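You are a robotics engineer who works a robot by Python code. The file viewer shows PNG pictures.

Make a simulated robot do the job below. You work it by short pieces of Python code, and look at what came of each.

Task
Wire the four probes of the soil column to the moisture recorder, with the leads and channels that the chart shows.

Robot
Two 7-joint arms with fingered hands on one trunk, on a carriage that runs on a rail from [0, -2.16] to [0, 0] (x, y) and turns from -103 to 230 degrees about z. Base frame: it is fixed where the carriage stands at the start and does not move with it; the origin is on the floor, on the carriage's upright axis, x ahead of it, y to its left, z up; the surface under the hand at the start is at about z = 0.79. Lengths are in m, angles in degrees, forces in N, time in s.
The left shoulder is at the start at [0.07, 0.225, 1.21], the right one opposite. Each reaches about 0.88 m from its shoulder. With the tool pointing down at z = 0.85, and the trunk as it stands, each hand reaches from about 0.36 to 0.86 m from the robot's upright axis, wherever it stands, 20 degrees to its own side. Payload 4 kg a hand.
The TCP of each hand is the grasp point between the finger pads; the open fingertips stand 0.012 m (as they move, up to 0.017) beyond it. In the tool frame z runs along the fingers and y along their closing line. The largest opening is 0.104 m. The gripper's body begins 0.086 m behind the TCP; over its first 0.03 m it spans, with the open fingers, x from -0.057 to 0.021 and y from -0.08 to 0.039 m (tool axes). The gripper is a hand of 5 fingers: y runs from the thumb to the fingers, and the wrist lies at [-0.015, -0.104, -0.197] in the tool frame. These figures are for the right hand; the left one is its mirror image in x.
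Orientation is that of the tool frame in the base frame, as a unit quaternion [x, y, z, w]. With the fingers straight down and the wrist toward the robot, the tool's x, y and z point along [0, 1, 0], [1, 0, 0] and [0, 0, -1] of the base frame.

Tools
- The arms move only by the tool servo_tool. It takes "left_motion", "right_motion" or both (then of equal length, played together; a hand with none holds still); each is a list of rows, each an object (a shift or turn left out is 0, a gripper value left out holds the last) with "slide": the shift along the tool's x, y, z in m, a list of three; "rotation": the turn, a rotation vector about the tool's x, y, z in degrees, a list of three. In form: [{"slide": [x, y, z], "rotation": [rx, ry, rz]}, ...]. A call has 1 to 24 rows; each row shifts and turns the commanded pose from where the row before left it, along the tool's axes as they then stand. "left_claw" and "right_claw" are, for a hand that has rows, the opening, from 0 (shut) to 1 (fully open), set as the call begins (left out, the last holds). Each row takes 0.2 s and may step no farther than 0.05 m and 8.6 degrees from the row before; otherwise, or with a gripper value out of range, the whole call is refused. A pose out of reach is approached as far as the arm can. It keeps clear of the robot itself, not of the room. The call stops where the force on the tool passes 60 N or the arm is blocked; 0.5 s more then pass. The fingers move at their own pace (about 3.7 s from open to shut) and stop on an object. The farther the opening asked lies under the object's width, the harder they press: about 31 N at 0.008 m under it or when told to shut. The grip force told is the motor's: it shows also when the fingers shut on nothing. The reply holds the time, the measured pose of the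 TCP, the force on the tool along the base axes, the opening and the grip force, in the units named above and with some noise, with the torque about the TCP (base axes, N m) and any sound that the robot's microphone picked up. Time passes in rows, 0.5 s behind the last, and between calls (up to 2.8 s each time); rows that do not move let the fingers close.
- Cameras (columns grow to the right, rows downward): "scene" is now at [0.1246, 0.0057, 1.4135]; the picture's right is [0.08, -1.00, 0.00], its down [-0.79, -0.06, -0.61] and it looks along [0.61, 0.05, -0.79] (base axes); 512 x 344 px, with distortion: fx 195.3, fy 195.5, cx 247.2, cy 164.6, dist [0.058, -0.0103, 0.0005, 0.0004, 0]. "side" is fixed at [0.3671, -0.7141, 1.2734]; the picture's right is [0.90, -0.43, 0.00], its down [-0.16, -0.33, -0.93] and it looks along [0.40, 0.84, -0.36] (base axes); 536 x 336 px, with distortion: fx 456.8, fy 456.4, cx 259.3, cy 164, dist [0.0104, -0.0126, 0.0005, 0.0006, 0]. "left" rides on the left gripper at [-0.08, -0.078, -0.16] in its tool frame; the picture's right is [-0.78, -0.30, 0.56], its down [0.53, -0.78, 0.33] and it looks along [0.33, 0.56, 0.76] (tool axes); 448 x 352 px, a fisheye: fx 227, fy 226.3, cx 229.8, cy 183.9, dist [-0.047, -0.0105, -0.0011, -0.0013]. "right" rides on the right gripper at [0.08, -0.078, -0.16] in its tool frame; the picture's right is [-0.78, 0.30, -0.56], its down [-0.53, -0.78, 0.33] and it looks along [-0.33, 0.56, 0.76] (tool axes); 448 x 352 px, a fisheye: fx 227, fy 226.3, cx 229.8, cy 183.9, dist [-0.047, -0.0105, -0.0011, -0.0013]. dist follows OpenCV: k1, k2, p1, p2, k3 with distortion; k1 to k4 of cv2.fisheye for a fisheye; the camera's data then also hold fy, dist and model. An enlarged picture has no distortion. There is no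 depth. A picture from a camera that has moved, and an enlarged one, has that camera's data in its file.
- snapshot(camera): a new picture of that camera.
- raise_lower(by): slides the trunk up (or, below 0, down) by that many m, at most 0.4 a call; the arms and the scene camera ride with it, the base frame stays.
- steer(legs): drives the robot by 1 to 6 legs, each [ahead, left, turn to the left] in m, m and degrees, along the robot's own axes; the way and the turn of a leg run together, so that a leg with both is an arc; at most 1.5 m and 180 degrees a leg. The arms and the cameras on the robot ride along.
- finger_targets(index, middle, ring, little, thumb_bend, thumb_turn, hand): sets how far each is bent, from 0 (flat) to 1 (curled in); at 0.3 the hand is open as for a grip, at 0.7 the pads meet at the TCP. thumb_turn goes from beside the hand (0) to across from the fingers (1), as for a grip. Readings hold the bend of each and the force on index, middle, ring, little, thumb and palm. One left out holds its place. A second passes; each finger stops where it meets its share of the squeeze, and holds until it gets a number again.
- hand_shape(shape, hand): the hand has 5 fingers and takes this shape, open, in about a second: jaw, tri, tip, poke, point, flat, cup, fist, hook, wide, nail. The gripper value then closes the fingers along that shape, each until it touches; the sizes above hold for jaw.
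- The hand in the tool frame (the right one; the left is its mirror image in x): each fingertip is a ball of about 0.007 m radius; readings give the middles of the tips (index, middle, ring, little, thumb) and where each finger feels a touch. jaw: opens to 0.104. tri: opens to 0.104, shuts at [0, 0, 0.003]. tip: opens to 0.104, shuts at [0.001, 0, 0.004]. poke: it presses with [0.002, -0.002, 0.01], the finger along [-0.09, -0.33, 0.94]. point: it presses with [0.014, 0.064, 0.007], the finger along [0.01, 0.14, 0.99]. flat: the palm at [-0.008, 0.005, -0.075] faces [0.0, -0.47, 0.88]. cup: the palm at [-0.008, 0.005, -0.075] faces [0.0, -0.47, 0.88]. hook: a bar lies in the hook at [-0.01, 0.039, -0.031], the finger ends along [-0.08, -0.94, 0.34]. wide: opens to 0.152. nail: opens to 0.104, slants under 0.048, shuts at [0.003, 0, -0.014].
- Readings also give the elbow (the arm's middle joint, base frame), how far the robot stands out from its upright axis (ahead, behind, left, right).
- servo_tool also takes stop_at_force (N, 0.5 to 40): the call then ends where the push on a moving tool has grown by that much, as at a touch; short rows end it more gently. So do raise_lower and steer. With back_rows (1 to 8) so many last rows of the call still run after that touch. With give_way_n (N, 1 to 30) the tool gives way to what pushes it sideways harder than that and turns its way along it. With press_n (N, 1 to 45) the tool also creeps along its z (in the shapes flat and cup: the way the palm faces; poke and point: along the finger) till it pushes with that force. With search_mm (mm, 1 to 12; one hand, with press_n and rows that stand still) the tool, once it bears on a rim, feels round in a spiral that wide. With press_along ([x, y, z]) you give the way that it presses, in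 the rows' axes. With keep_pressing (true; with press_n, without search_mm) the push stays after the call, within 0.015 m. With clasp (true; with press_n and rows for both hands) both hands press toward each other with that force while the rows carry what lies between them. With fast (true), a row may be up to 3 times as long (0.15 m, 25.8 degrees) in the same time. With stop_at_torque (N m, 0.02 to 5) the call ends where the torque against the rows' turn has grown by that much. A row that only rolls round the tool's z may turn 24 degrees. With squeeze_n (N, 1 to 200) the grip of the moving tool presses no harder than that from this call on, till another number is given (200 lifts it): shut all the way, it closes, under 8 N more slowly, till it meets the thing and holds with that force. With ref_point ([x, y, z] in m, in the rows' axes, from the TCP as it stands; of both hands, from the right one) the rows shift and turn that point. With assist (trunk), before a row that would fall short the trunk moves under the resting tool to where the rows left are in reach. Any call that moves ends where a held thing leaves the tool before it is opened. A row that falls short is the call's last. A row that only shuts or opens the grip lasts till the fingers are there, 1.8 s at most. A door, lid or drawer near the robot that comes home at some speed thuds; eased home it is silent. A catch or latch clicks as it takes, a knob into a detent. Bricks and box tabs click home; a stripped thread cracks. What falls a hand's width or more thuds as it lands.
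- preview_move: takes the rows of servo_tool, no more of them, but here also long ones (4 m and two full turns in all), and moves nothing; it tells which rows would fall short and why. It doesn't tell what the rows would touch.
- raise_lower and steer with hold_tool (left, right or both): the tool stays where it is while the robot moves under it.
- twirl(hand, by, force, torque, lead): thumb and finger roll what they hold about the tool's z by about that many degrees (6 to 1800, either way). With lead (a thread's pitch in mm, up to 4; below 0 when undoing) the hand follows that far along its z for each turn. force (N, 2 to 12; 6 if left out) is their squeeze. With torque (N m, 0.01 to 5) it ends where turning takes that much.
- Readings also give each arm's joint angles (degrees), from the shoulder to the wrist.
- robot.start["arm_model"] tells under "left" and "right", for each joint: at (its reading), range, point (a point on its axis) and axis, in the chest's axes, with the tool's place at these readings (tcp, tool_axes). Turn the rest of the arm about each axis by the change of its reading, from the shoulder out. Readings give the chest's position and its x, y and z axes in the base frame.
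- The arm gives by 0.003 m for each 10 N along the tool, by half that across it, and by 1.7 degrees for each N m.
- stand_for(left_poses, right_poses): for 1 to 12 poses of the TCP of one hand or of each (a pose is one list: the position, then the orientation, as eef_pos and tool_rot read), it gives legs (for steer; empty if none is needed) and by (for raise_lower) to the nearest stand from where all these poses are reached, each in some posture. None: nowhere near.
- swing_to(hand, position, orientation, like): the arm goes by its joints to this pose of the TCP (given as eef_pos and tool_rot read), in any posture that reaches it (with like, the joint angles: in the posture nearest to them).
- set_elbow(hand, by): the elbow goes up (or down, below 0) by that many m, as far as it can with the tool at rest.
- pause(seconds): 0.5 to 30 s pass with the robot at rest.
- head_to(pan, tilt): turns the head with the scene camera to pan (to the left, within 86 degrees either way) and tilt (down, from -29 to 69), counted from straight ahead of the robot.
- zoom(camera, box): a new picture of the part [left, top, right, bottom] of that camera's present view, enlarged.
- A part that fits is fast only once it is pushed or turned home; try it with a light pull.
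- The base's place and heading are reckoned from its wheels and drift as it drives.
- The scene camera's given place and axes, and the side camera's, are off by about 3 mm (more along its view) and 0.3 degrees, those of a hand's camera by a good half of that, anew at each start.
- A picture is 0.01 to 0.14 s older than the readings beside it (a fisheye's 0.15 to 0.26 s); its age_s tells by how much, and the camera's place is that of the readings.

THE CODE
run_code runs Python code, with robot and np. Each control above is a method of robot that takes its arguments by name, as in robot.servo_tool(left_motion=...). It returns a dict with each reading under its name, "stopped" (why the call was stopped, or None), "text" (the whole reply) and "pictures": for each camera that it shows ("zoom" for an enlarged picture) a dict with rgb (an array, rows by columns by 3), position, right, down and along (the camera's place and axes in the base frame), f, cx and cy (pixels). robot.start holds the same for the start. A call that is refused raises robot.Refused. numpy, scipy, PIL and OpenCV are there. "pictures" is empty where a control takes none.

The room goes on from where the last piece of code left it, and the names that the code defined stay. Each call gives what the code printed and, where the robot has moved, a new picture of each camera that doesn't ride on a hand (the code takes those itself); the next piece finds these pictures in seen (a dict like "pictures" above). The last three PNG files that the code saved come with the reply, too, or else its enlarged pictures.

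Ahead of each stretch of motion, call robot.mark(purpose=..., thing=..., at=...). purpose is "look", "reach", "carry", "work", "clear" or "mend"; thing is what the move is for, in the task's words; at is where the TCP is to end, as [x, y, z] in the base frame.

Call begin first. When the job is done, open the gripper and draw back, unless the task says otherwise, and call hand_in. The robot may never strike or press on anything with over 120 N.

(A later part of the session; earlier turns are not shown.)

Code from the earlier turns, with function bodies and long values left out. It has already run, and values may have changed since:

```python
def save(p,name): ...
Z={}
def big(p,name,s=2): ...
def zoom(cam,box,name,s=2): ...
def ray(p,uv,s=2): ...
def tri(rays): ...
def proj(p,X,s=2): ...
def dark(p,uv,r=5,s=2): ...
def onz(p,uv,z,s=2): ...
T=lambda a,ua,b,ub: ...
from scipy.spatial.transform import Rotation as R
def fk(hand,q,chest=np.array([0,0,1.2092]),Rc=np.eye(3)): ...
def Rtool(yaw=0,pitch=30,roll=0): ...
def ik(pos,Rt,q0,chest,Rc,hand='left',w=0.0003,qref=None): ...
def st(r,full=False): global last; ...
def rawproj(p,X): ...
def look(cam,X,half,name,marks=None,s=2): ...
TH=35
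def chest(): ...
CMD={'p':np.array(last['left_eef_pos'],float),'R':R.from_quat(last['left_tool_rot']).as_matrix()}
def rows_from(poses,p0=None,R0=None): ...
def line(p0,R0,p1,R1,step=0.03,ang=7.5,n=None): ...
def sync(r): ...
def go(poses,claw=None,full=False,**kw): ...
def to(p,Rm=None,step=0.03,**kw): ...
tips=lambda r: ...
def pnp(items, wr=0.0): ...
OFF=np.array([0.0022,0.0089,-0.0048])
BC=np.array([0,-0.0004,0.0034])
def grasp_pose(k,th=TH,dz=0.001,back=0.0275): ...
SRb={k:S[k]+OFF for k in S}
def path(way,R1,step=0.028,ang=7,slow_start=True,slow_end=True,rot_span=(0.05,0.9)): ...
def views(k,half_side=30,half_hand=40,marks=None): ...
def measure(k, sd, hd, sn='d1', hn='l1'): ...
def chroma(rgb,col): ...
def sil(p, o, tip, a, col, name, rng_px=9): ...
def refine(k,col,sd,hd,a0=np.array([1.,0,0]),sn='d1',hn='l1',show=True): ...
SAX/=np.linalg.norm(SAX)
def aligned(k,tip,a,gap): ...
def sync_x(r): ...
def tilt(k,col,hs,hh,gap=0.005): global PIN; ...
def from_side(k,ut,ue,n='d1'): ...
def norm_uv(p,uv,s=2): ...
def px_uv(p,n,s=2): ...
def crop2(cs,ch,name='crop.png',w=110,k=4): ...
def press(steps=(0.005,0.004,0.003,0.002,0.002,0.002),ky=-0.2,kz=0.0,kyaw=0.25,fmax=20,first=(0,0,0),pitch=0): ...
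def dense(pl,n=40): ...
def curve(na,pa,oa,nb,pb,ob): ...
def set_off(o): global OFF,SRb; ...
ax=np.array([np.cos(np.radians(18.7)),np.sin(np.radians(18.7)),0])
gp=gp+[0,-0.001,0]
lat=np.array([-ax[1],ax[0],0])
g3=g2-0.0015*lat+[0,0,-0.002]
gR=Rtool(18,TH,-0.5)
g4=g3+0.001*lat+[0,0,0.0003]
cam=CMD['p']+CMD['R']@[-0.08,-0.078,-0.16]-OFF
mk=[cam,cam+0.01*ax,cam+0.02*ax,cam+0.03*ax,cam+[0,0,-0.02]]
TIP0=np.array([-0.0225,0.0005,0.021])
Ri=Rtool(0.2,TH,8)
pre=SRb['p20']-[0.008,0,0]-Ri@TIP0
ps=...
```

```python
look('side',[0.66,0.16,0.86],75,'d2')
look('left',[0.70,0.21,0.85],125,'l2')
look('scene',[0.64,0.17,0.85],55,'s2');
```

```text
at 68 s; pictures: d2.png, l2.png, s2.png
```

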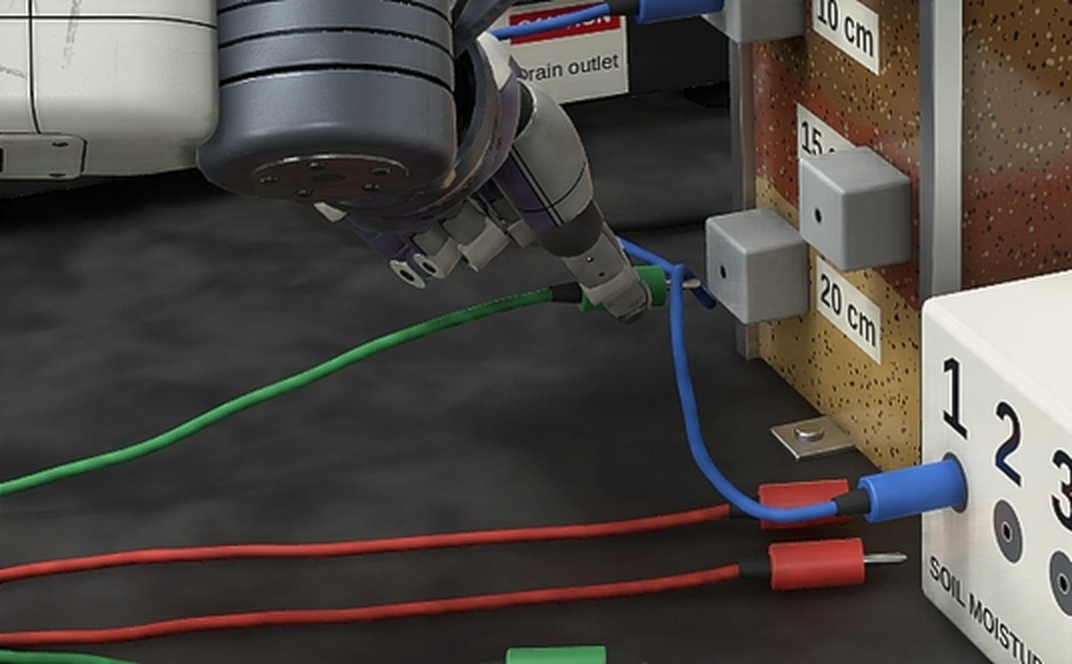

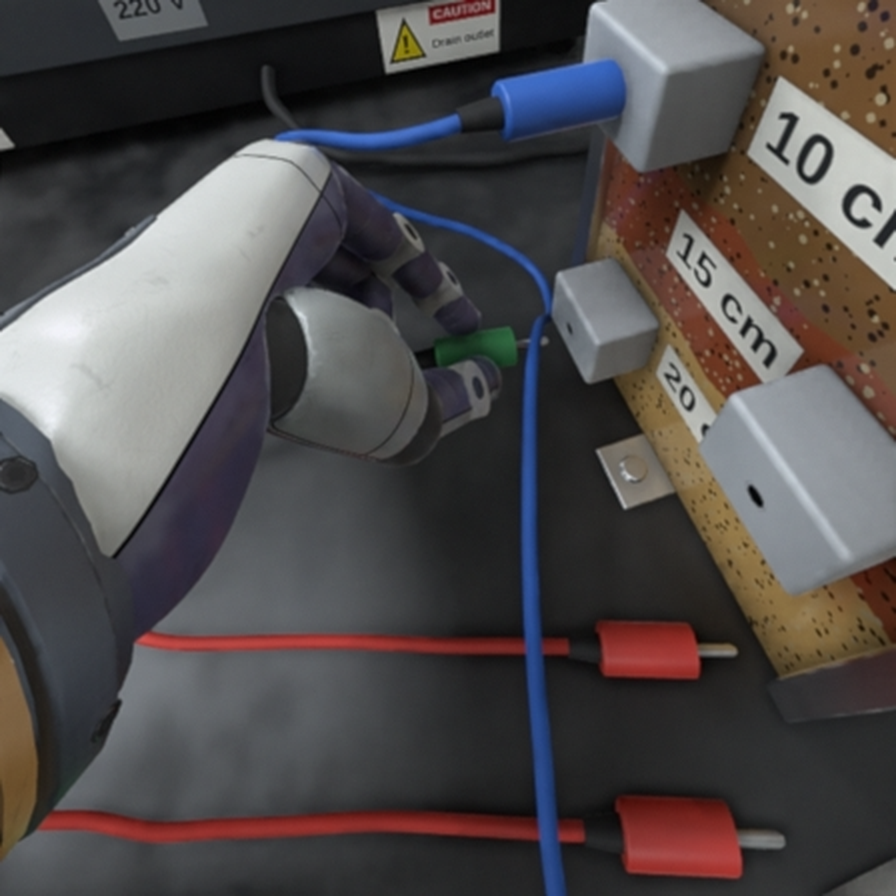

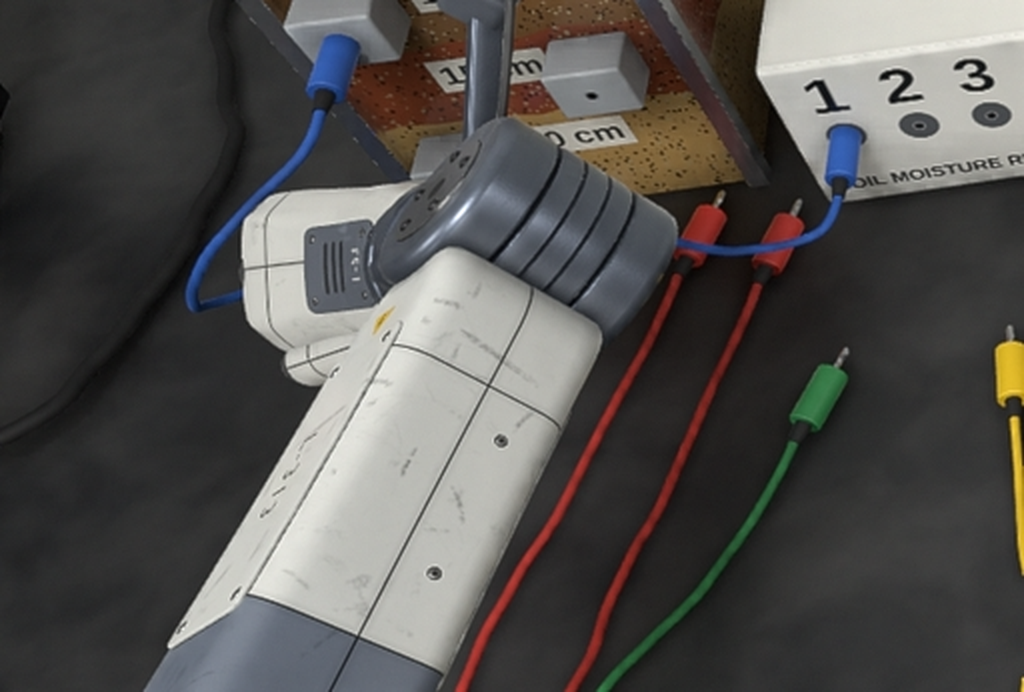

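```python
PRE20=(CMD['p'].copy(),CMD['R'].copy())
tg=np.array([0.63,0.17,0.885]); Rg=Rtool(-30,-12,0)
robot.mark(purpose='mend',thing='blue cord lying on the green pin',at=[float(v) for v in tg])
ps=path([[0.68,0.205,0.852],tg],Rg,slow_start=False,slow_end=False,rot_span=(0.12,1.0))
for p,Rm in ps: print(p.round(3),(p+Rm@[-0.08,-0.078,-0.16]).round(3),(p+Rm@[-0.02,0.04,-0.07]).round(3))
print(robot.preview_move(left_motion=rows_from(ps))['text'][:100])
r=go(ps+ps[-1:]*2,full=True)
look('side',[0.64,0.16,0.86],75,'d2')
look('left',CMD['p']+CMD['R']@TIP0,100,'l2');
```

```text
[0.697 0.214 0.848] [0.671 0.112 1.012] [0.673 0.244 0.921]
[0.687 0.209 0.85 ] [0.672 0.107 1.015] [0.672 0.239 0.926]
[0.678 0.204 0.853] [0.675 0.1   1.018] [0.673 0.234 0.93 ]
[0.669 0.199 0.856] [0.677 0.093 1.02 ] [0.674 0.228 0.934]
[0.661 0.193 0.86 ] [0.68  0.085 1.022] [0.675 0.221 0.937]
[0.653 0.188 0.865] [0.682 0.076 1.023] [0.676 0.214 0.941]
[0.645 0.182 0.871] [0.685 0.067 1.024] [0.677 0.205 0.944]
[0.637 0.176 0.878] [0.686 0.057 1.025] [0.679 0.197 0.947]
[0.63  0.17  0.885] [0.688 0.047 1.025] [0.68  0.188 0.949]
every row is in reach
left fingertips at the last pose, as now bent (base frame): [[0.636, 0.18, 0.8
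t 69.9 stop None pos [0.6308 0.1703 0.8874] F [-0.7, 0.2, 0.5] T [-0.01, -0.03, -0.02] w 0.0088 gf 4.9 [4.6, 0.1, 0.0, 0.0, 4.4, 0.0]
   q [23.0, 39.1, -16.2, 80.3, 3.6, -98.6, 72.8] elbow [0.2997, 0.1727, 1.0683] chest [0.0004, -0.1962, 1.3101]
   tips [[-0.0009, 0.0116, 0.0041], [0.0082, -0.0022, -0.0576], [0.0249, -0.0039, -0.0652], [0.0371, -0.0067, -0.0701], [-0.0005, -0.0116, 0.0029]] [0.66, 1.0, 1.0, 1.0, 0.67, 1.0]
   meas-cmd [0.0008 0.0003 0.0024] [-0.3   0.2   0.09]
    ['left_mean force: [-0.58, 0.03, 0.02]', 'left_touch: [[-0.0002, 0.0068, 0.0048], -, -, -, [0.0011, -0.0059, 0.0042]]', 'right_mean force: [0.46, -0.27, 0.01]', "left joints allow a turn about the tool's z of: [150.0, -70.0]"]
at 70 s; pictures: scene, side, d2.png, l2.png
```

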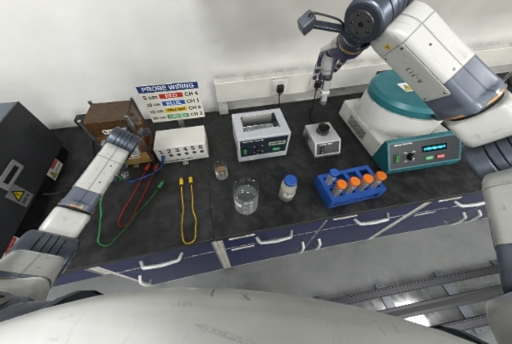

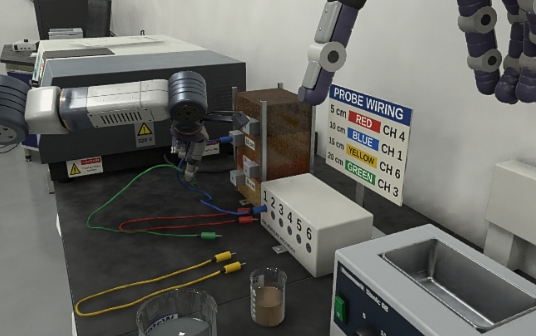

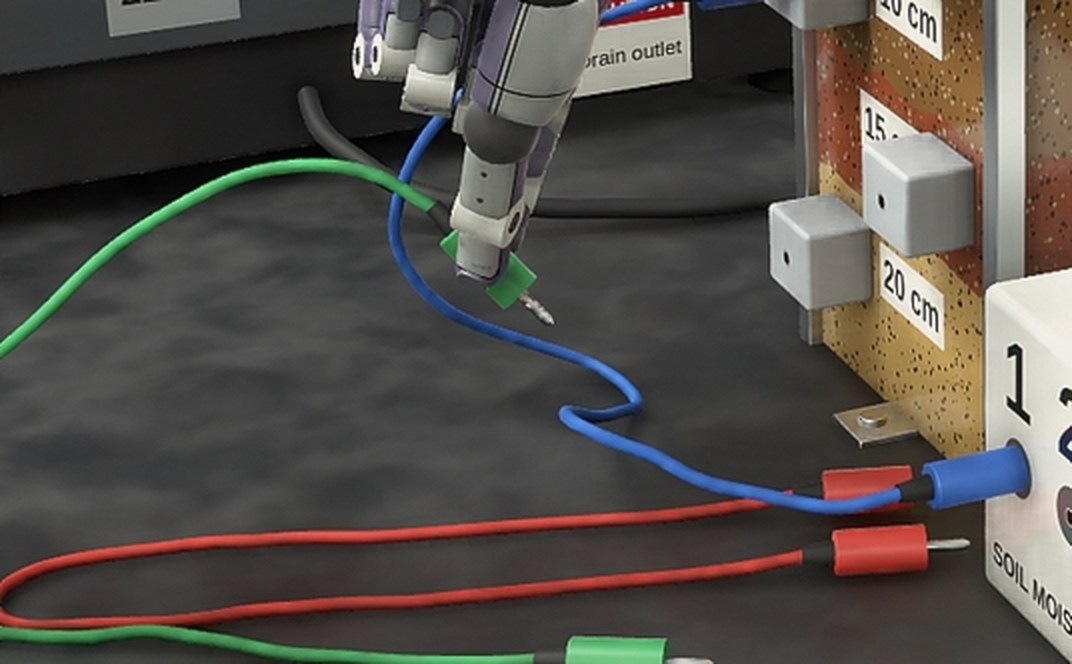

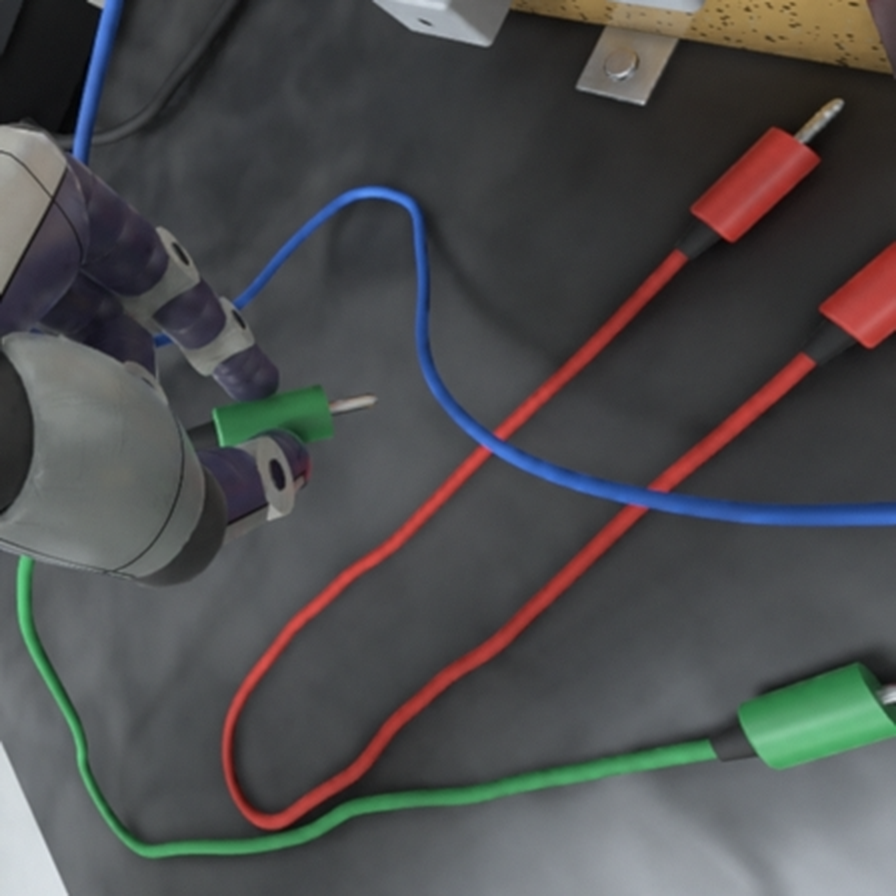

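```python
curve('l2',[(890,514),(800,515),(700,506),(600,488),(500,448),(440,392),(422,330),(420,240),(410,203)],OFF,'d2',[(900,494),(840,506),(780,498),(700,480),(650,455),(600,437),(565,415),(580,413),(620,411),(636,404)],0)
look('side',[0.64,0.16,0.86],75,'d3')
look('scene',[0.64,0.17,0.85],55,'s2');
```

```text
[0.674 0.059 0.844] 0.0001
[0.666 0.07  0.843] 0.0001
[0.657 0.085 0.843] 0.0001
[0.649 0.104 0.844] 0.0001
[0.644 0.128 0.846] 0.0001
[0.645 0.158 0.832] 0.0004
[0.656 0.181 0.82 ] 0.0
[0.681 0.221 0.788] 0.0
[0.692 0.226 0.796] 0.0
at 70 s; pictures: d3.png, s2.png
```

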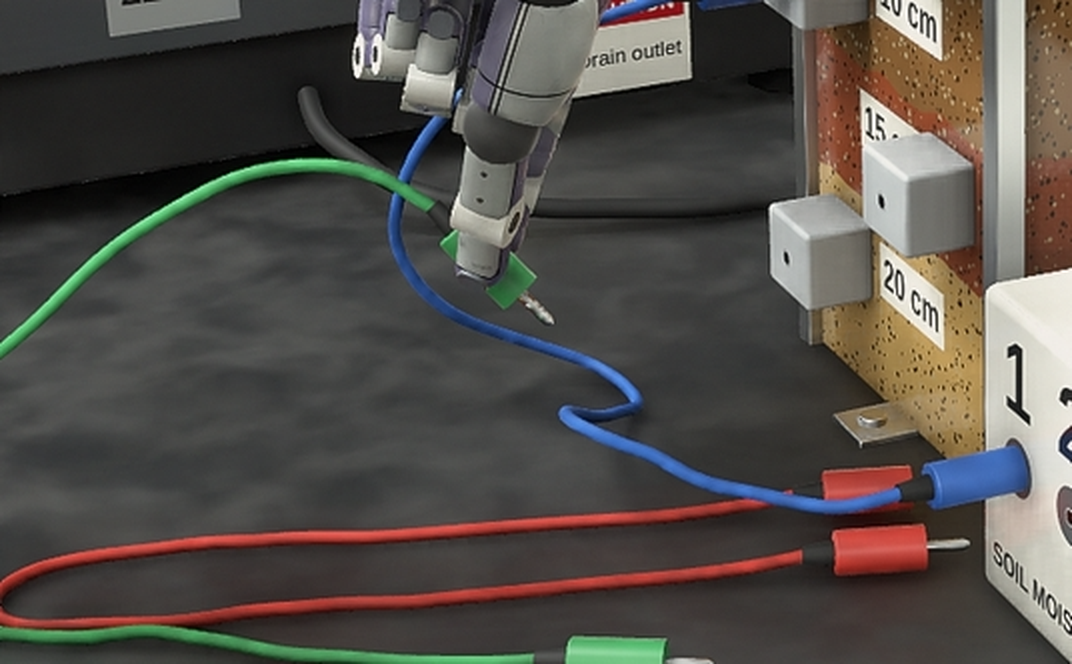

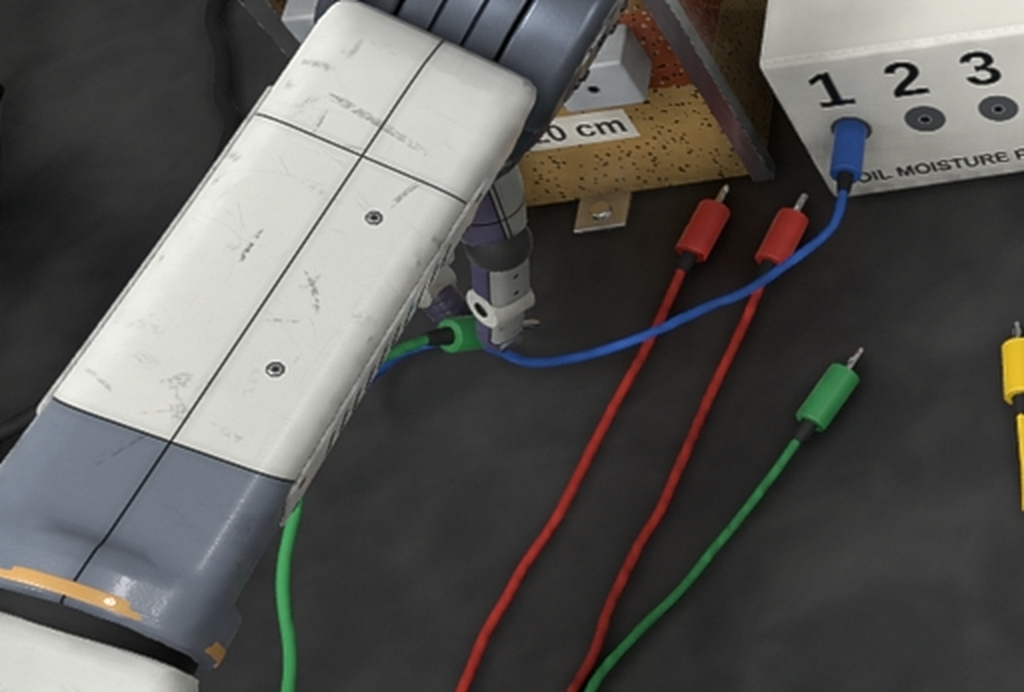

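```python
cur=(CMD['p'].copy(),CMD['R'].copy()); CMD['p'],CMD['R']=PRE20
x,a=refine('p20','g',dict(hole=(671,314),tip=(613,342)),dict(hole=(622,392),tip=(530,445)),a0=np.array([1,-0.08,-0.04]),show=False)
p1,R1=aligned('p20',x,a,0.005); CMD['p'],CMD['R']=cur
robot.mark(purpose='carry',thing='green lead plug to the 20 cm probe',at=[float(v) for v in p1])
ps=path([[0.665,0.19,0.88],p1+[-0.012,-0.004,0.006],p1],R1,slow_start=False,slow_end=False,rot_span=(0,0.85))
print([round((p+Rm@[-0.08,-0.078,-0.16])[0],3) for p,Rm in ps])
r=go(ps+ps[-1:]*2,full=True)
views('p20')
```

```text
tip-hole mm [-8.86 -1.31 -1.82] res [ 0.04 -0.01  0.  ] yaw -6.39 pitch up -4.01 rad 0.00681 n [18, 22] med 0.041
tip in tool [-0.0209 -0.001   0.0218]
[np.float64(0.69), np.float64(0.69), np.float64(0.69), np.float64(0.689), np.float64(0.687), np.float64(0.684), np.float64(0.68), np.float64(0.676), np.float64(0.673), np.float64(0.677), np.float64(0.685)]
t 72.7 stop None pos [0.7118 0.2175 0.8474] F [0.2, 0.4, -0.3] T [0.03, 0.01, 0.05] w 0.0088 gf 5.4 [4.4, 0.0, 0.0, 0.0, 4.4, 0.1]
   q [18.9, 28.8, -8.8, 65.1, -27.6, -70.7, 133.4] elbow [0.2783, 0.1305, 1.0302] chest [0.0001, -0.1961, 1.3098]
   tips [[-0.0009, 0.0116, 0.0041], [0.0082, -0.0022, -0.0576], [0.0249, -0.0039, -0.0652], [0.0371, -0.0067, -0.0701], [-0.0005, -0.0116, 0.0029]] [0.66, 1.0, 1.0, 1.0, 0.67, 1.0]
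   meas-cmd [0.0009 0.0008 0.0014] [-0.35  0.32 -0.07]
    ['left_mean force: [0.08, 0.0, -0.51]', 'left_touch: [[-0.0005, 0.0066, 0.0045], -, -, -, [0.0008, -0.0062, 0.004]]', 'right_mean force: [0.21, 0.1, -0.01]', "left joints allow a turn about the tool's z of: [140.0, -180.0]"]
at 73 s; pictures: scene, side, d1.png, l1.png
```

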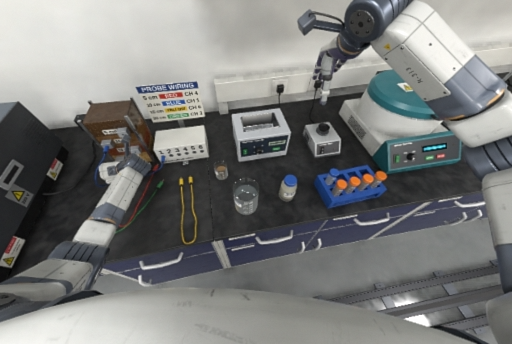

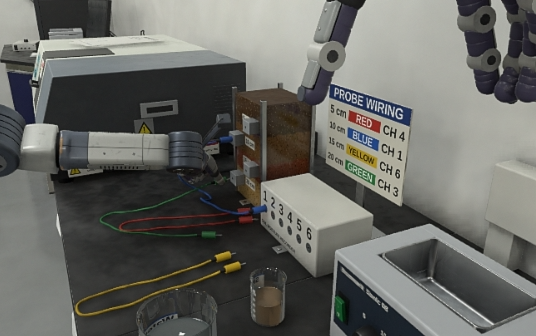

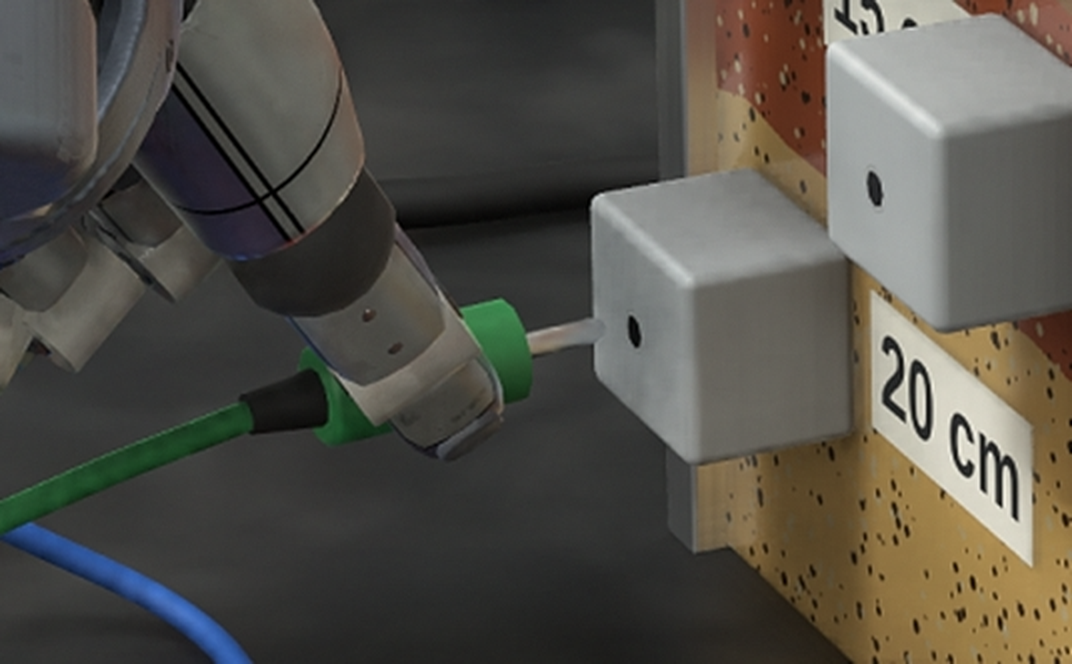

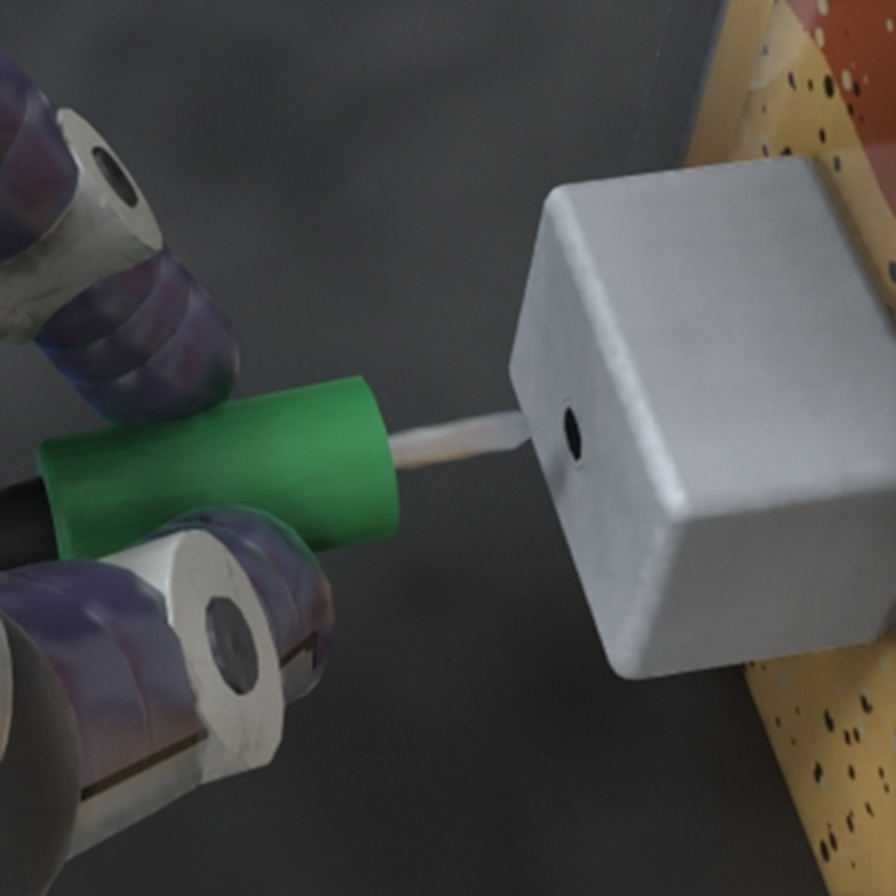

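```python
x,a=refine('p20','g',dict(hole=(634,330),tip=(608,326)),dict(hole=(573,433),tip=(534,425)),a0=np.array([1,0.03,0.03]),show=False)
p1,R1=aligned('p20',x,a,0.002)
robot.mark(purpose='work',thing='green lead plug into the 20 cm probe',at=[float(v) for v in p1+SAX*0.0145])
r=go([(p1,R1)]*3)
views('p20')
```

```text
tip-hole mm [-3.37  0.77  0.95] res [ 0.03 -0.01  0.  ] yaw 1.59 pitch up 2.34 rad 0.00679 n [14, 23] med 0.027
tip in tool [-0.0227 -0.0003  0.0222]
t 73.3 stop None pos [0.7117 0.2177 0.8469] F [-0.4, -1.2, -0.1] T [0.03, -0.01, -0.01] w 0.0088 gf 5.6 [4.5, 0.0, 0.0, 0.1, 4.5, 0.1]
   q [19.3, 29.3, -9.1, 65.0, -26.3, -70.6, 130.5] elbow [0.2848, 0.1293, 1.0366] chest [0.0001, -0.196, 1.3098]
   meas-cmd [-0.0006  0.001   0.0006] [-0.   -0.19 -0.25]
    ['left_mean force: [-0.21, 0.05, -0.44]', 'left_touch: [[0.0002, 0.0073, 0.005], -, -, -, [0.0014, -0.0057, 0.0034]]', 'right_mean force: [-0.5, -0.24, -0.16]', "left joints allow a turn about the tool's z of: [110.0, -150.0]"]
at 73 s; pictures: scene, side, d1.png, l1.png
```

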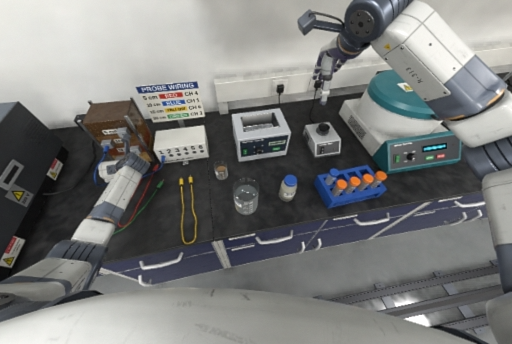

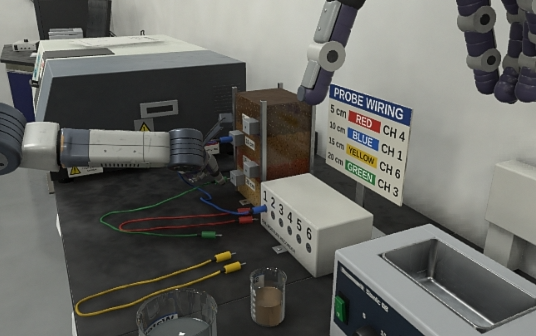

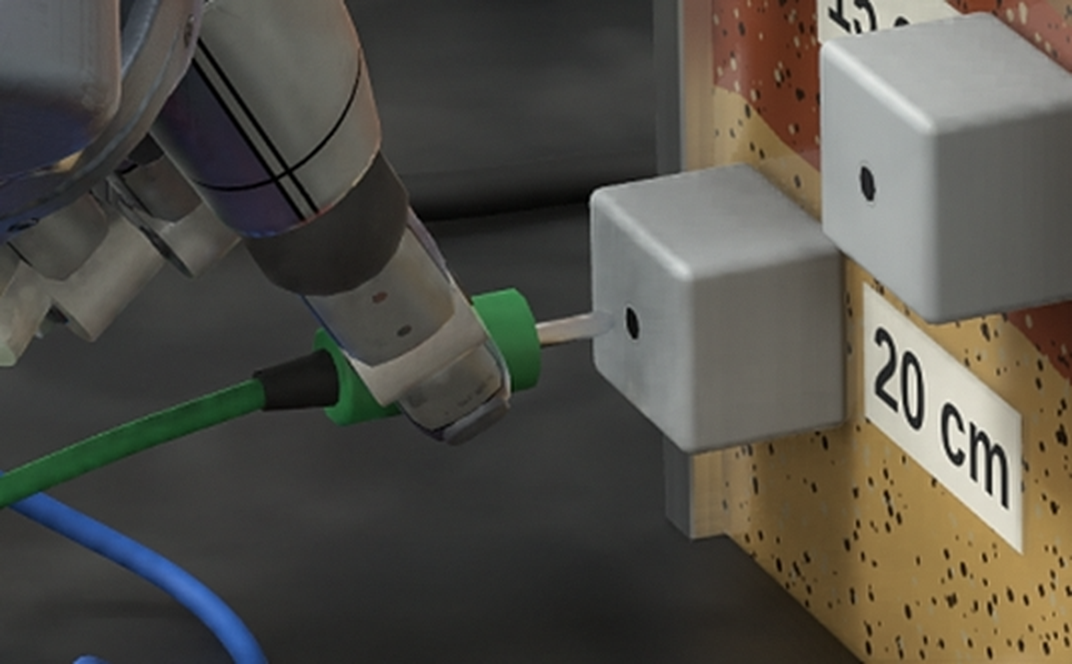

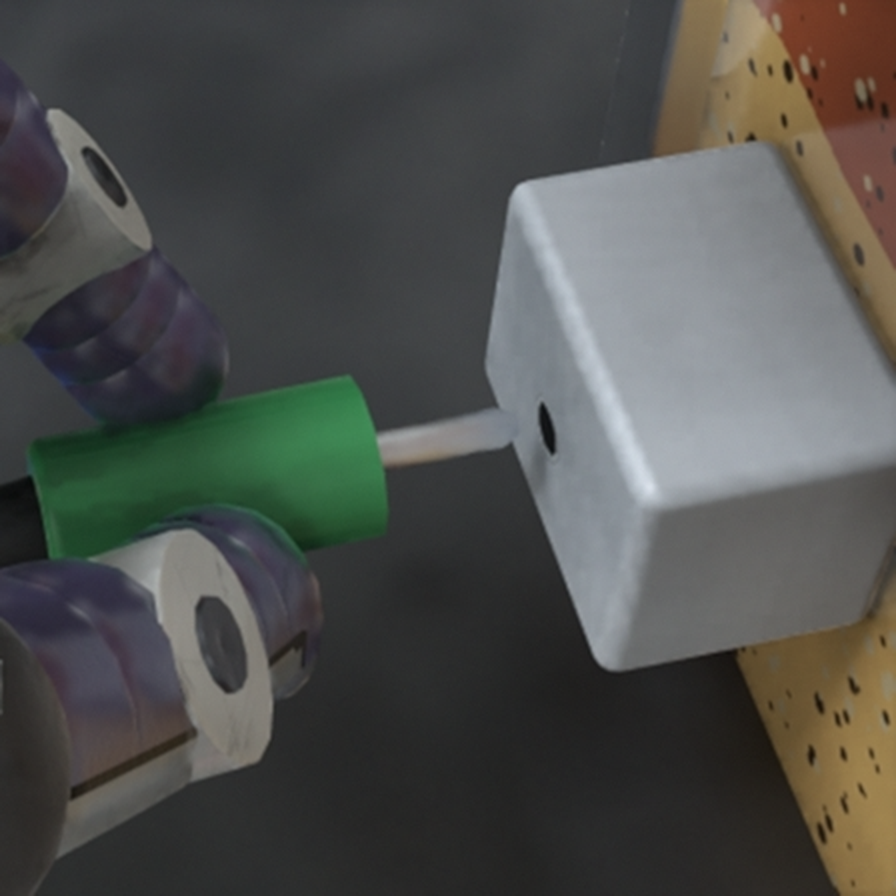

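```python
x,a=refine('p20','g',dict(hole=(632,322),tip=(615,321)),dict(hole=(547,428),tip=(522,424)),show=False)
def slide_in(k,x,depth=0.007,gain=0.8):
    e=x-SRb[k]; p1=CMD['p']-gain*np.array([0,e[1],e[2]]); R1=CMD['R']; L=depth-e[0]
    r=go([(p1+SAX*d,R1) for d in (0.0005,L*0.3,L*0.65,L)],stop_at_force=5)
    return r
r=slide_in('p20',x)
if not r['stopped']:
    r=go([(CMD['p']+SAX*0.001,CMD['R'])]*3,claw=0,squeeze_n=200,full=True)
views('p20')
```

```text
tip-hole mm [-2.14  0.66  0.38] res [ 0.08 -0.03  0.01] yaw 0.54 pitch up 0.15 rad 0.00682 n [16, 23] med 0.066
tip in tool [-0.0229  0.0004  0.022 ]
t 74.6 stop None pos [0.7203 0.2177 0.8486] F [-3.4, -0.3, -0.7] T [0.02, -0.03, 0.01] w 0.0089 gf 9.5 [6.1, 0.0, 0.0, 0.0, 6.0, 0.0]
   q [21.1, 28.8, -9.4, 62.6, -26.7, -69.8, 130.4] elbow [0.2911, 0.1254, 1.0353] chest [-0.0005, -0.1953, 1.3096]
   meas-cmd [-0.0012  0.0015  0.0026] [ 0.1  -0.04 -0.21]
    ['left_touch: [[0.0001, 0.0072, 0.0045], -, -, -, [0.0024, -0.0061, 0.004]]', "left joints allow a turn about the tool's z of: [100.0, -130.0]"]
t 75.8 stop stopped in row 3 (left hand): the held thing left the tool; the commanded pose is now the measured one pos [0.7219 0.2181 0.8484] F [-0.1, 0.2, 0.8] T [0.03, 0.0, 0.02] w 0.0003 gf 4.9 [0.0, 0.1, 0.0, 0.1, 0.0, 0.1]
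   q [21.5, 28.8, -9.5, 62.3, -26.8, -69.7, 130.4] elbow [0.2937, 0.1233, 1.0363] chest [-0.0001, -0.1953, 1.3096]
   tips [[-0.0026, 0.0063, 0.0037], [0.0093, -0.0041, -0.0477], [0.0257, -0.0069, -0.0558], [0.0374, -0.0077, -0.0632], [0.0003, -0.0047, 0.0019]] [0.7, 0.94, 0.96, 0.97, 0.71, 1.0]
   meas-cmd [-0.0006  0.0019  0.0024] [-0.   -0.19 -0.25]
    ['left_mean force: [-0.17, 0.31, 1.29]', 'right_mean force: [0.01, -0.19, -0.01]', "left joints allow a turn about the tool's z of: [100.0, -130.0]", 'stopped in row 3 (left hand): the held thing left the tool; the commanded pose is now the measured one']
at 76 s; pictures: scene, side, d1.png, l1.png
```

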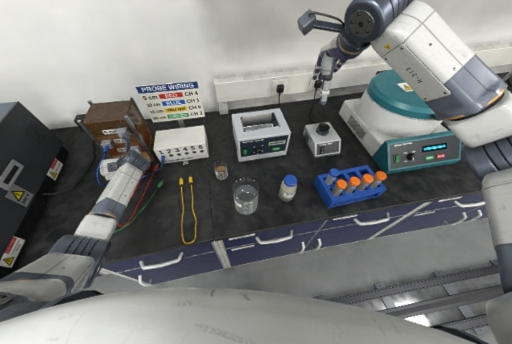

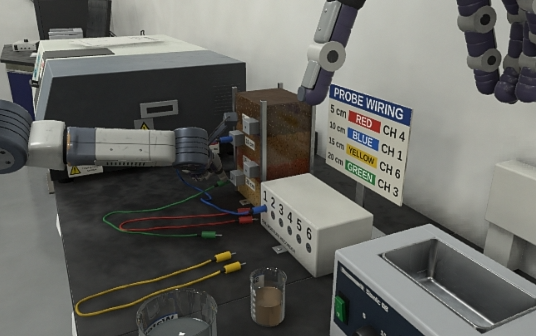

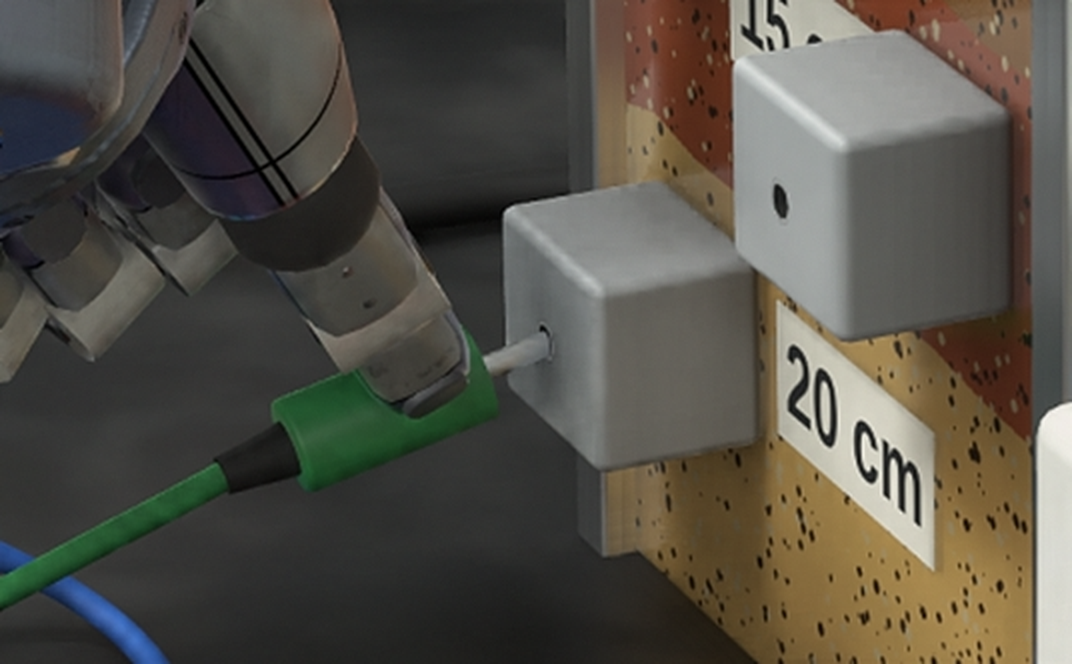

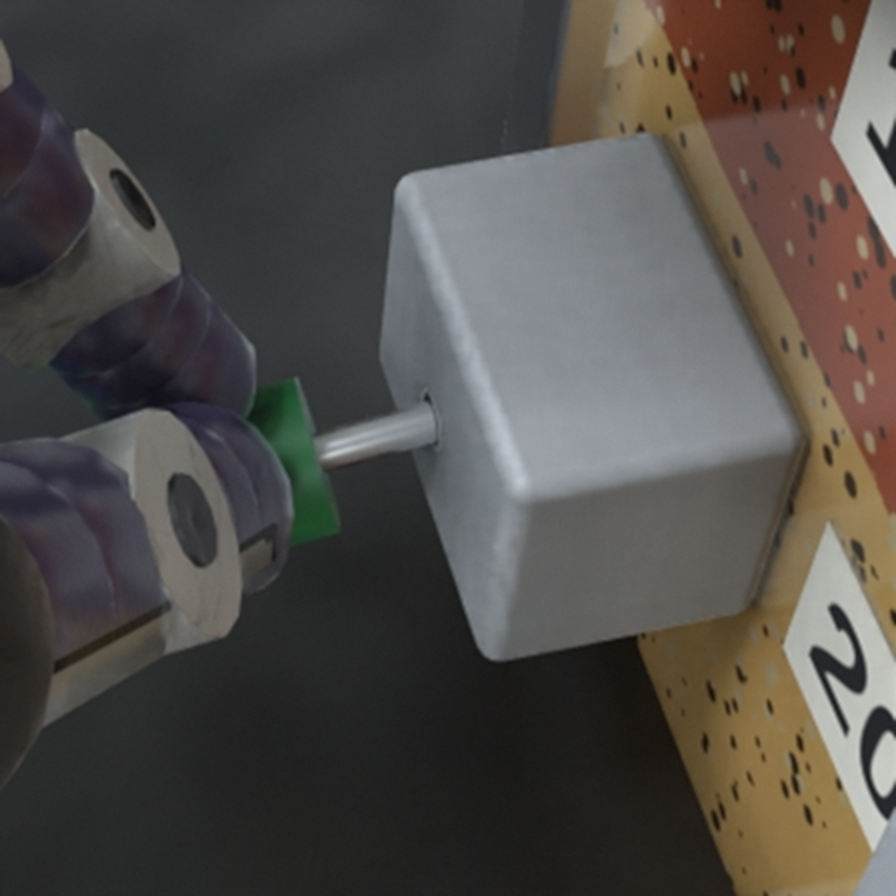

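```python
x,a=refine.__globals__['tilt']('p20','g',(546,343),(431,421),gap=0.010) if False else (None,None)
PIN=0.010
x,a=refine('p20','g',dict(hole=(546,343),tip=(546,345)),dict(hole=(431,421),tip=(431,423)),a0=np.array([0.97,0.0,0.24]))
PIN=0.0124
# fingertips relative to the hole, from the same two pictures
C=SRb['p20']; O={}
for n,h in (('d1',(546,343)),('l1',(431,421))):
    o,d=ray(Z[n],h); o=o+(OFF if n=='d1' else 0); O[n]=C-d*((C-o)@d)
e,res=tri([(O['d1'],ray(Z['d1'],(222,477))[1]),(C,a)]); print('relief end',(e-C)*1000,res[0]*1000)
print('ball mid by book-keeping',(CMD['p']+CMD['R']@np.array([-0.0007,0.0,0.0035])-C)*1000)
```

```text
tip-hole mm [-0.03 -0.06 -0.2 ] res [ 0.01 -0.    0.  ] yaw -3.05 pitch up 13.49 rad 0.0067 n [50, 3] med 0.026
tip in tool [-0.0162  0.0009  0.0175]
relief end [-46.5197   2.3246 -11.472 ] [-0.0602  0.1565  0.2854]
ball mid by book-keeping [-20.6015  -3.2698   1.5778]
at 76 s; pictures: fit.png
```

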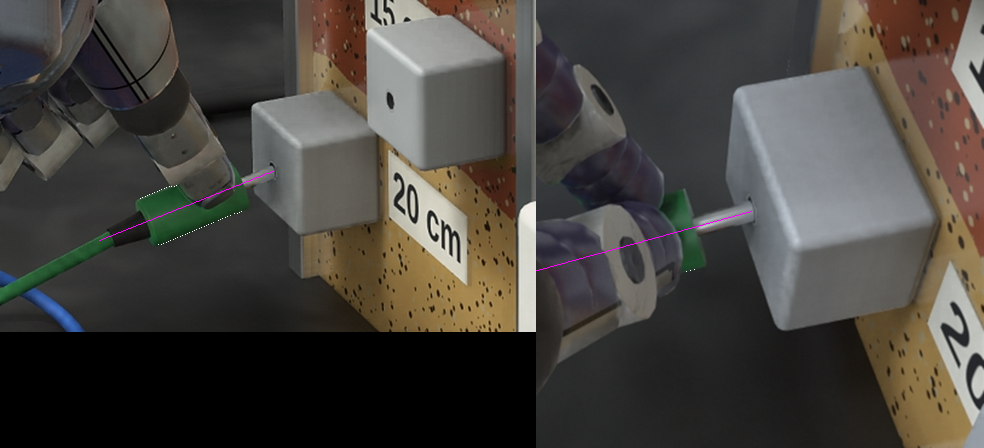

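```python
CMD['p']=np.array(r['left_eef_pos'],float); RS=CMD['R'].copy(); c=CMD['p'].copy()
Rg=R.from_euler('y',-12,degrees=True).as_matrix()@RS
bm=c+RS@BC+[-0.0028,0.0016,-0.0098]; pg=bm-Rg@BC
robot.mark(purpose='mend',thing='green lead plug in the 20 cm probe',at=[float(v) for v in pg])
r=go([(c+[0,0,0.001],RS)]*2,claw=0.21)
if r['left_fingertips'][0][1]-r['left_fingertips'][4][1]<0.030: r=go([(c+[0,0,0.001],RS)]*2)
r=go(line(CMD['p'],RS,pg,Rg,n=3)+[(pg,Rg)]*2,full=True)
views('p20')
```

```text
t 77.3 stop None pos [0.7217 0.218  0.8485] F [-0.8, -0.6, 0.3] T [-0.01, 0.04, 0.03] w 0.0212 gf 0.1 [0.1, 0.1, 0.0, 0.1, 0.0, 0.1]
   q [21.4, 28.8, -9.4, 62.4, -26.7, -69.8, 130.2] elbow [0.2937, 0.1233, 1.0363] chest [-0.0009, -0.1962, 1.3086]
   meas-cmd [-0.0002 -0.0001 -0.0009] [-0.01 -0.04 -0.24]
    ["left joints allow a turn about the tool's z of: [100.0, -130.0]"]
t 78.5 stop None pos [0.718  0.2192 0.8377] F [0.1, 1.0, 0.0] T [-0.03, 0.0, 0.01] w 0.0225 gf 0.0 [0.0, 0.0, 0.0, 0.0, 0.0, 0.0]
   q [16.6, 27.9, -9.1, 62.5, -35.7, -62.2, 146.4] elbow [0.2703, 0.1276, 1.0267] chest [-0.0009, -0.1962, 1.3087]
   tips [[-0.0009, 0.0176, 0.0042], [0.0093, -0.0041, -0.0477], [0.0257, -0.0069, -0.0558], [0.0356, -0.0085, -0.0615], [-0.0004, -0.0188, 0.003]] [0.61, 0.93, 0.95, 0.96, 0.6, 1.0]
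   meas-cmd [-0.0006 -0.0005 -0.0004] [-0.01 -0.03 -0.18]
    ['left_mean force: [0.32, 0.14, 0.21]', 'right_mean force: [0.11, 0.18, 0.18]', "left joints allow a turn about the tool's z of: [190.0, -200.0]"]
at 78 s; pictures: scene, side, d1.png, l1.png
```

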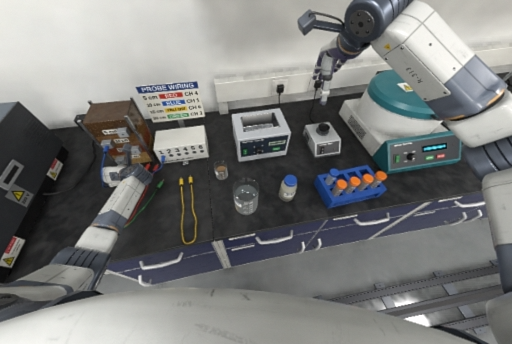

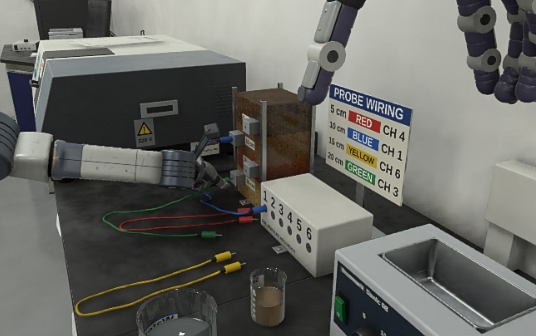

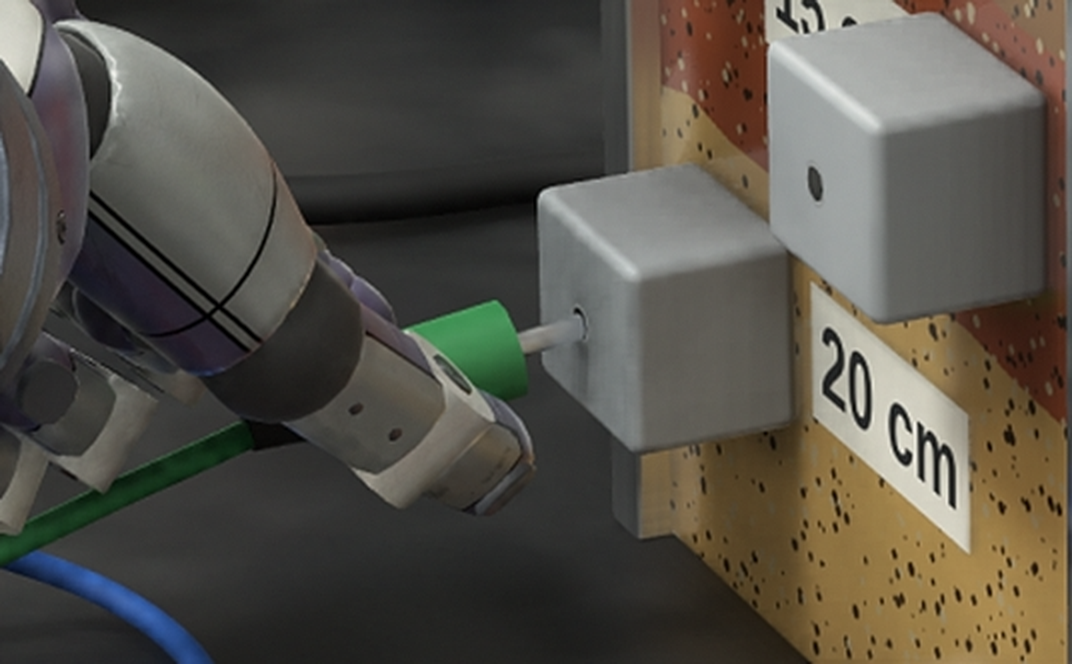

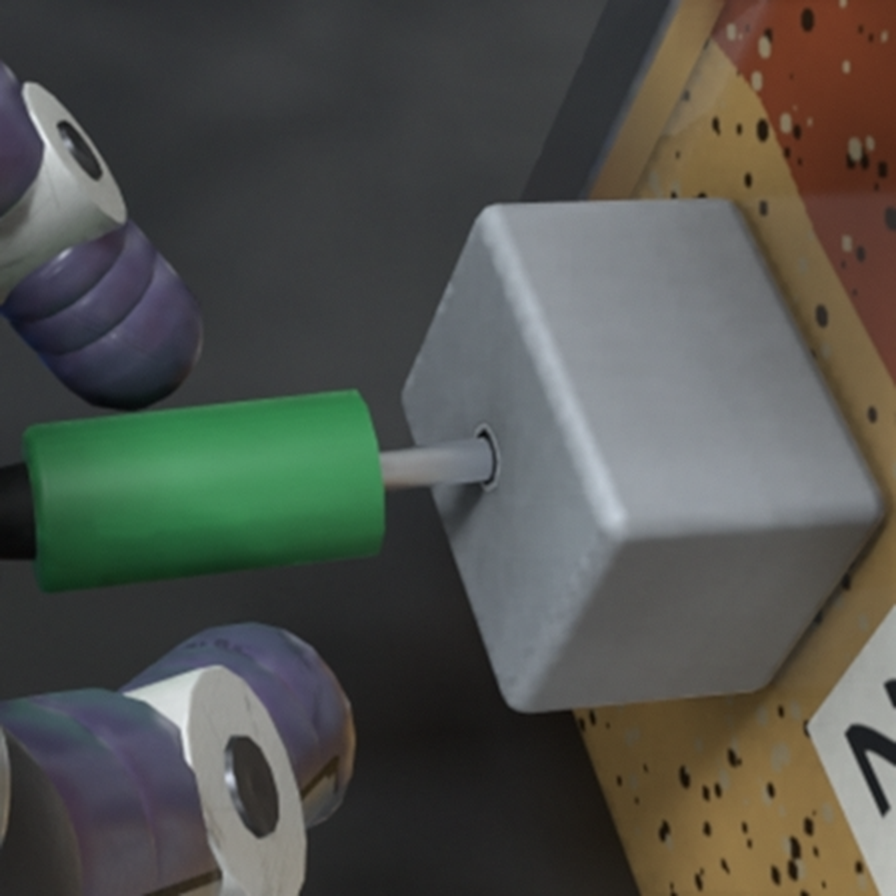

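```python
pg=CMD['p']+[0,0.0012,0.0003]
r=go([(pg,Rg)]*4,claw=0,squeeze_n=10,full=True)
views('p20')
```

```text
t 79.7 stop None pos [0.7191 0.2215 0.8375] F [0.2, 0.1, -0.6] T [0.02, 0.0, 0.04] w 0.0082 gf 10.0 [9.3, 0.1, 0.0, 0.0, 9.0, 0.0]
   q [16.6, 28.1, -9.0, 62.4, -35.5, -62.1, 146.3] elbow [0.2685, 0.1307, 1.027] chest [-0.001, -0.1961, 1.3086]
   tips [[-0.0021, 0.0101, 0.0042], [0.0088, -0.0036, -0.0508], [0.0247, -0.0071, -0.0587], [0.0358, -0.0078, -0.0651], [0.0004, -0.0139, 0.0029]] [0.66, 0.95, 0.98, 0.99, 0.66, 1.0]
   meas-cmd [ 0.0005  0.0006 -0.0009] [-0.01 -0.03 -0.18]
    ['left_mean force: [-0.27, 0.25, 0.18]', 'left_touch: [[-0.0024, 0.0059, 0.0047], -, -, -, [-0.0012, -0.0079, 0.0033]]', 'right_mean force: [0.31, 0.01, 0.06]', "left joints allow a turn about the tool's z of: [190.0, -200.0]"]
at 80 s; pictures: scene, side, d1.png, l1.png
```

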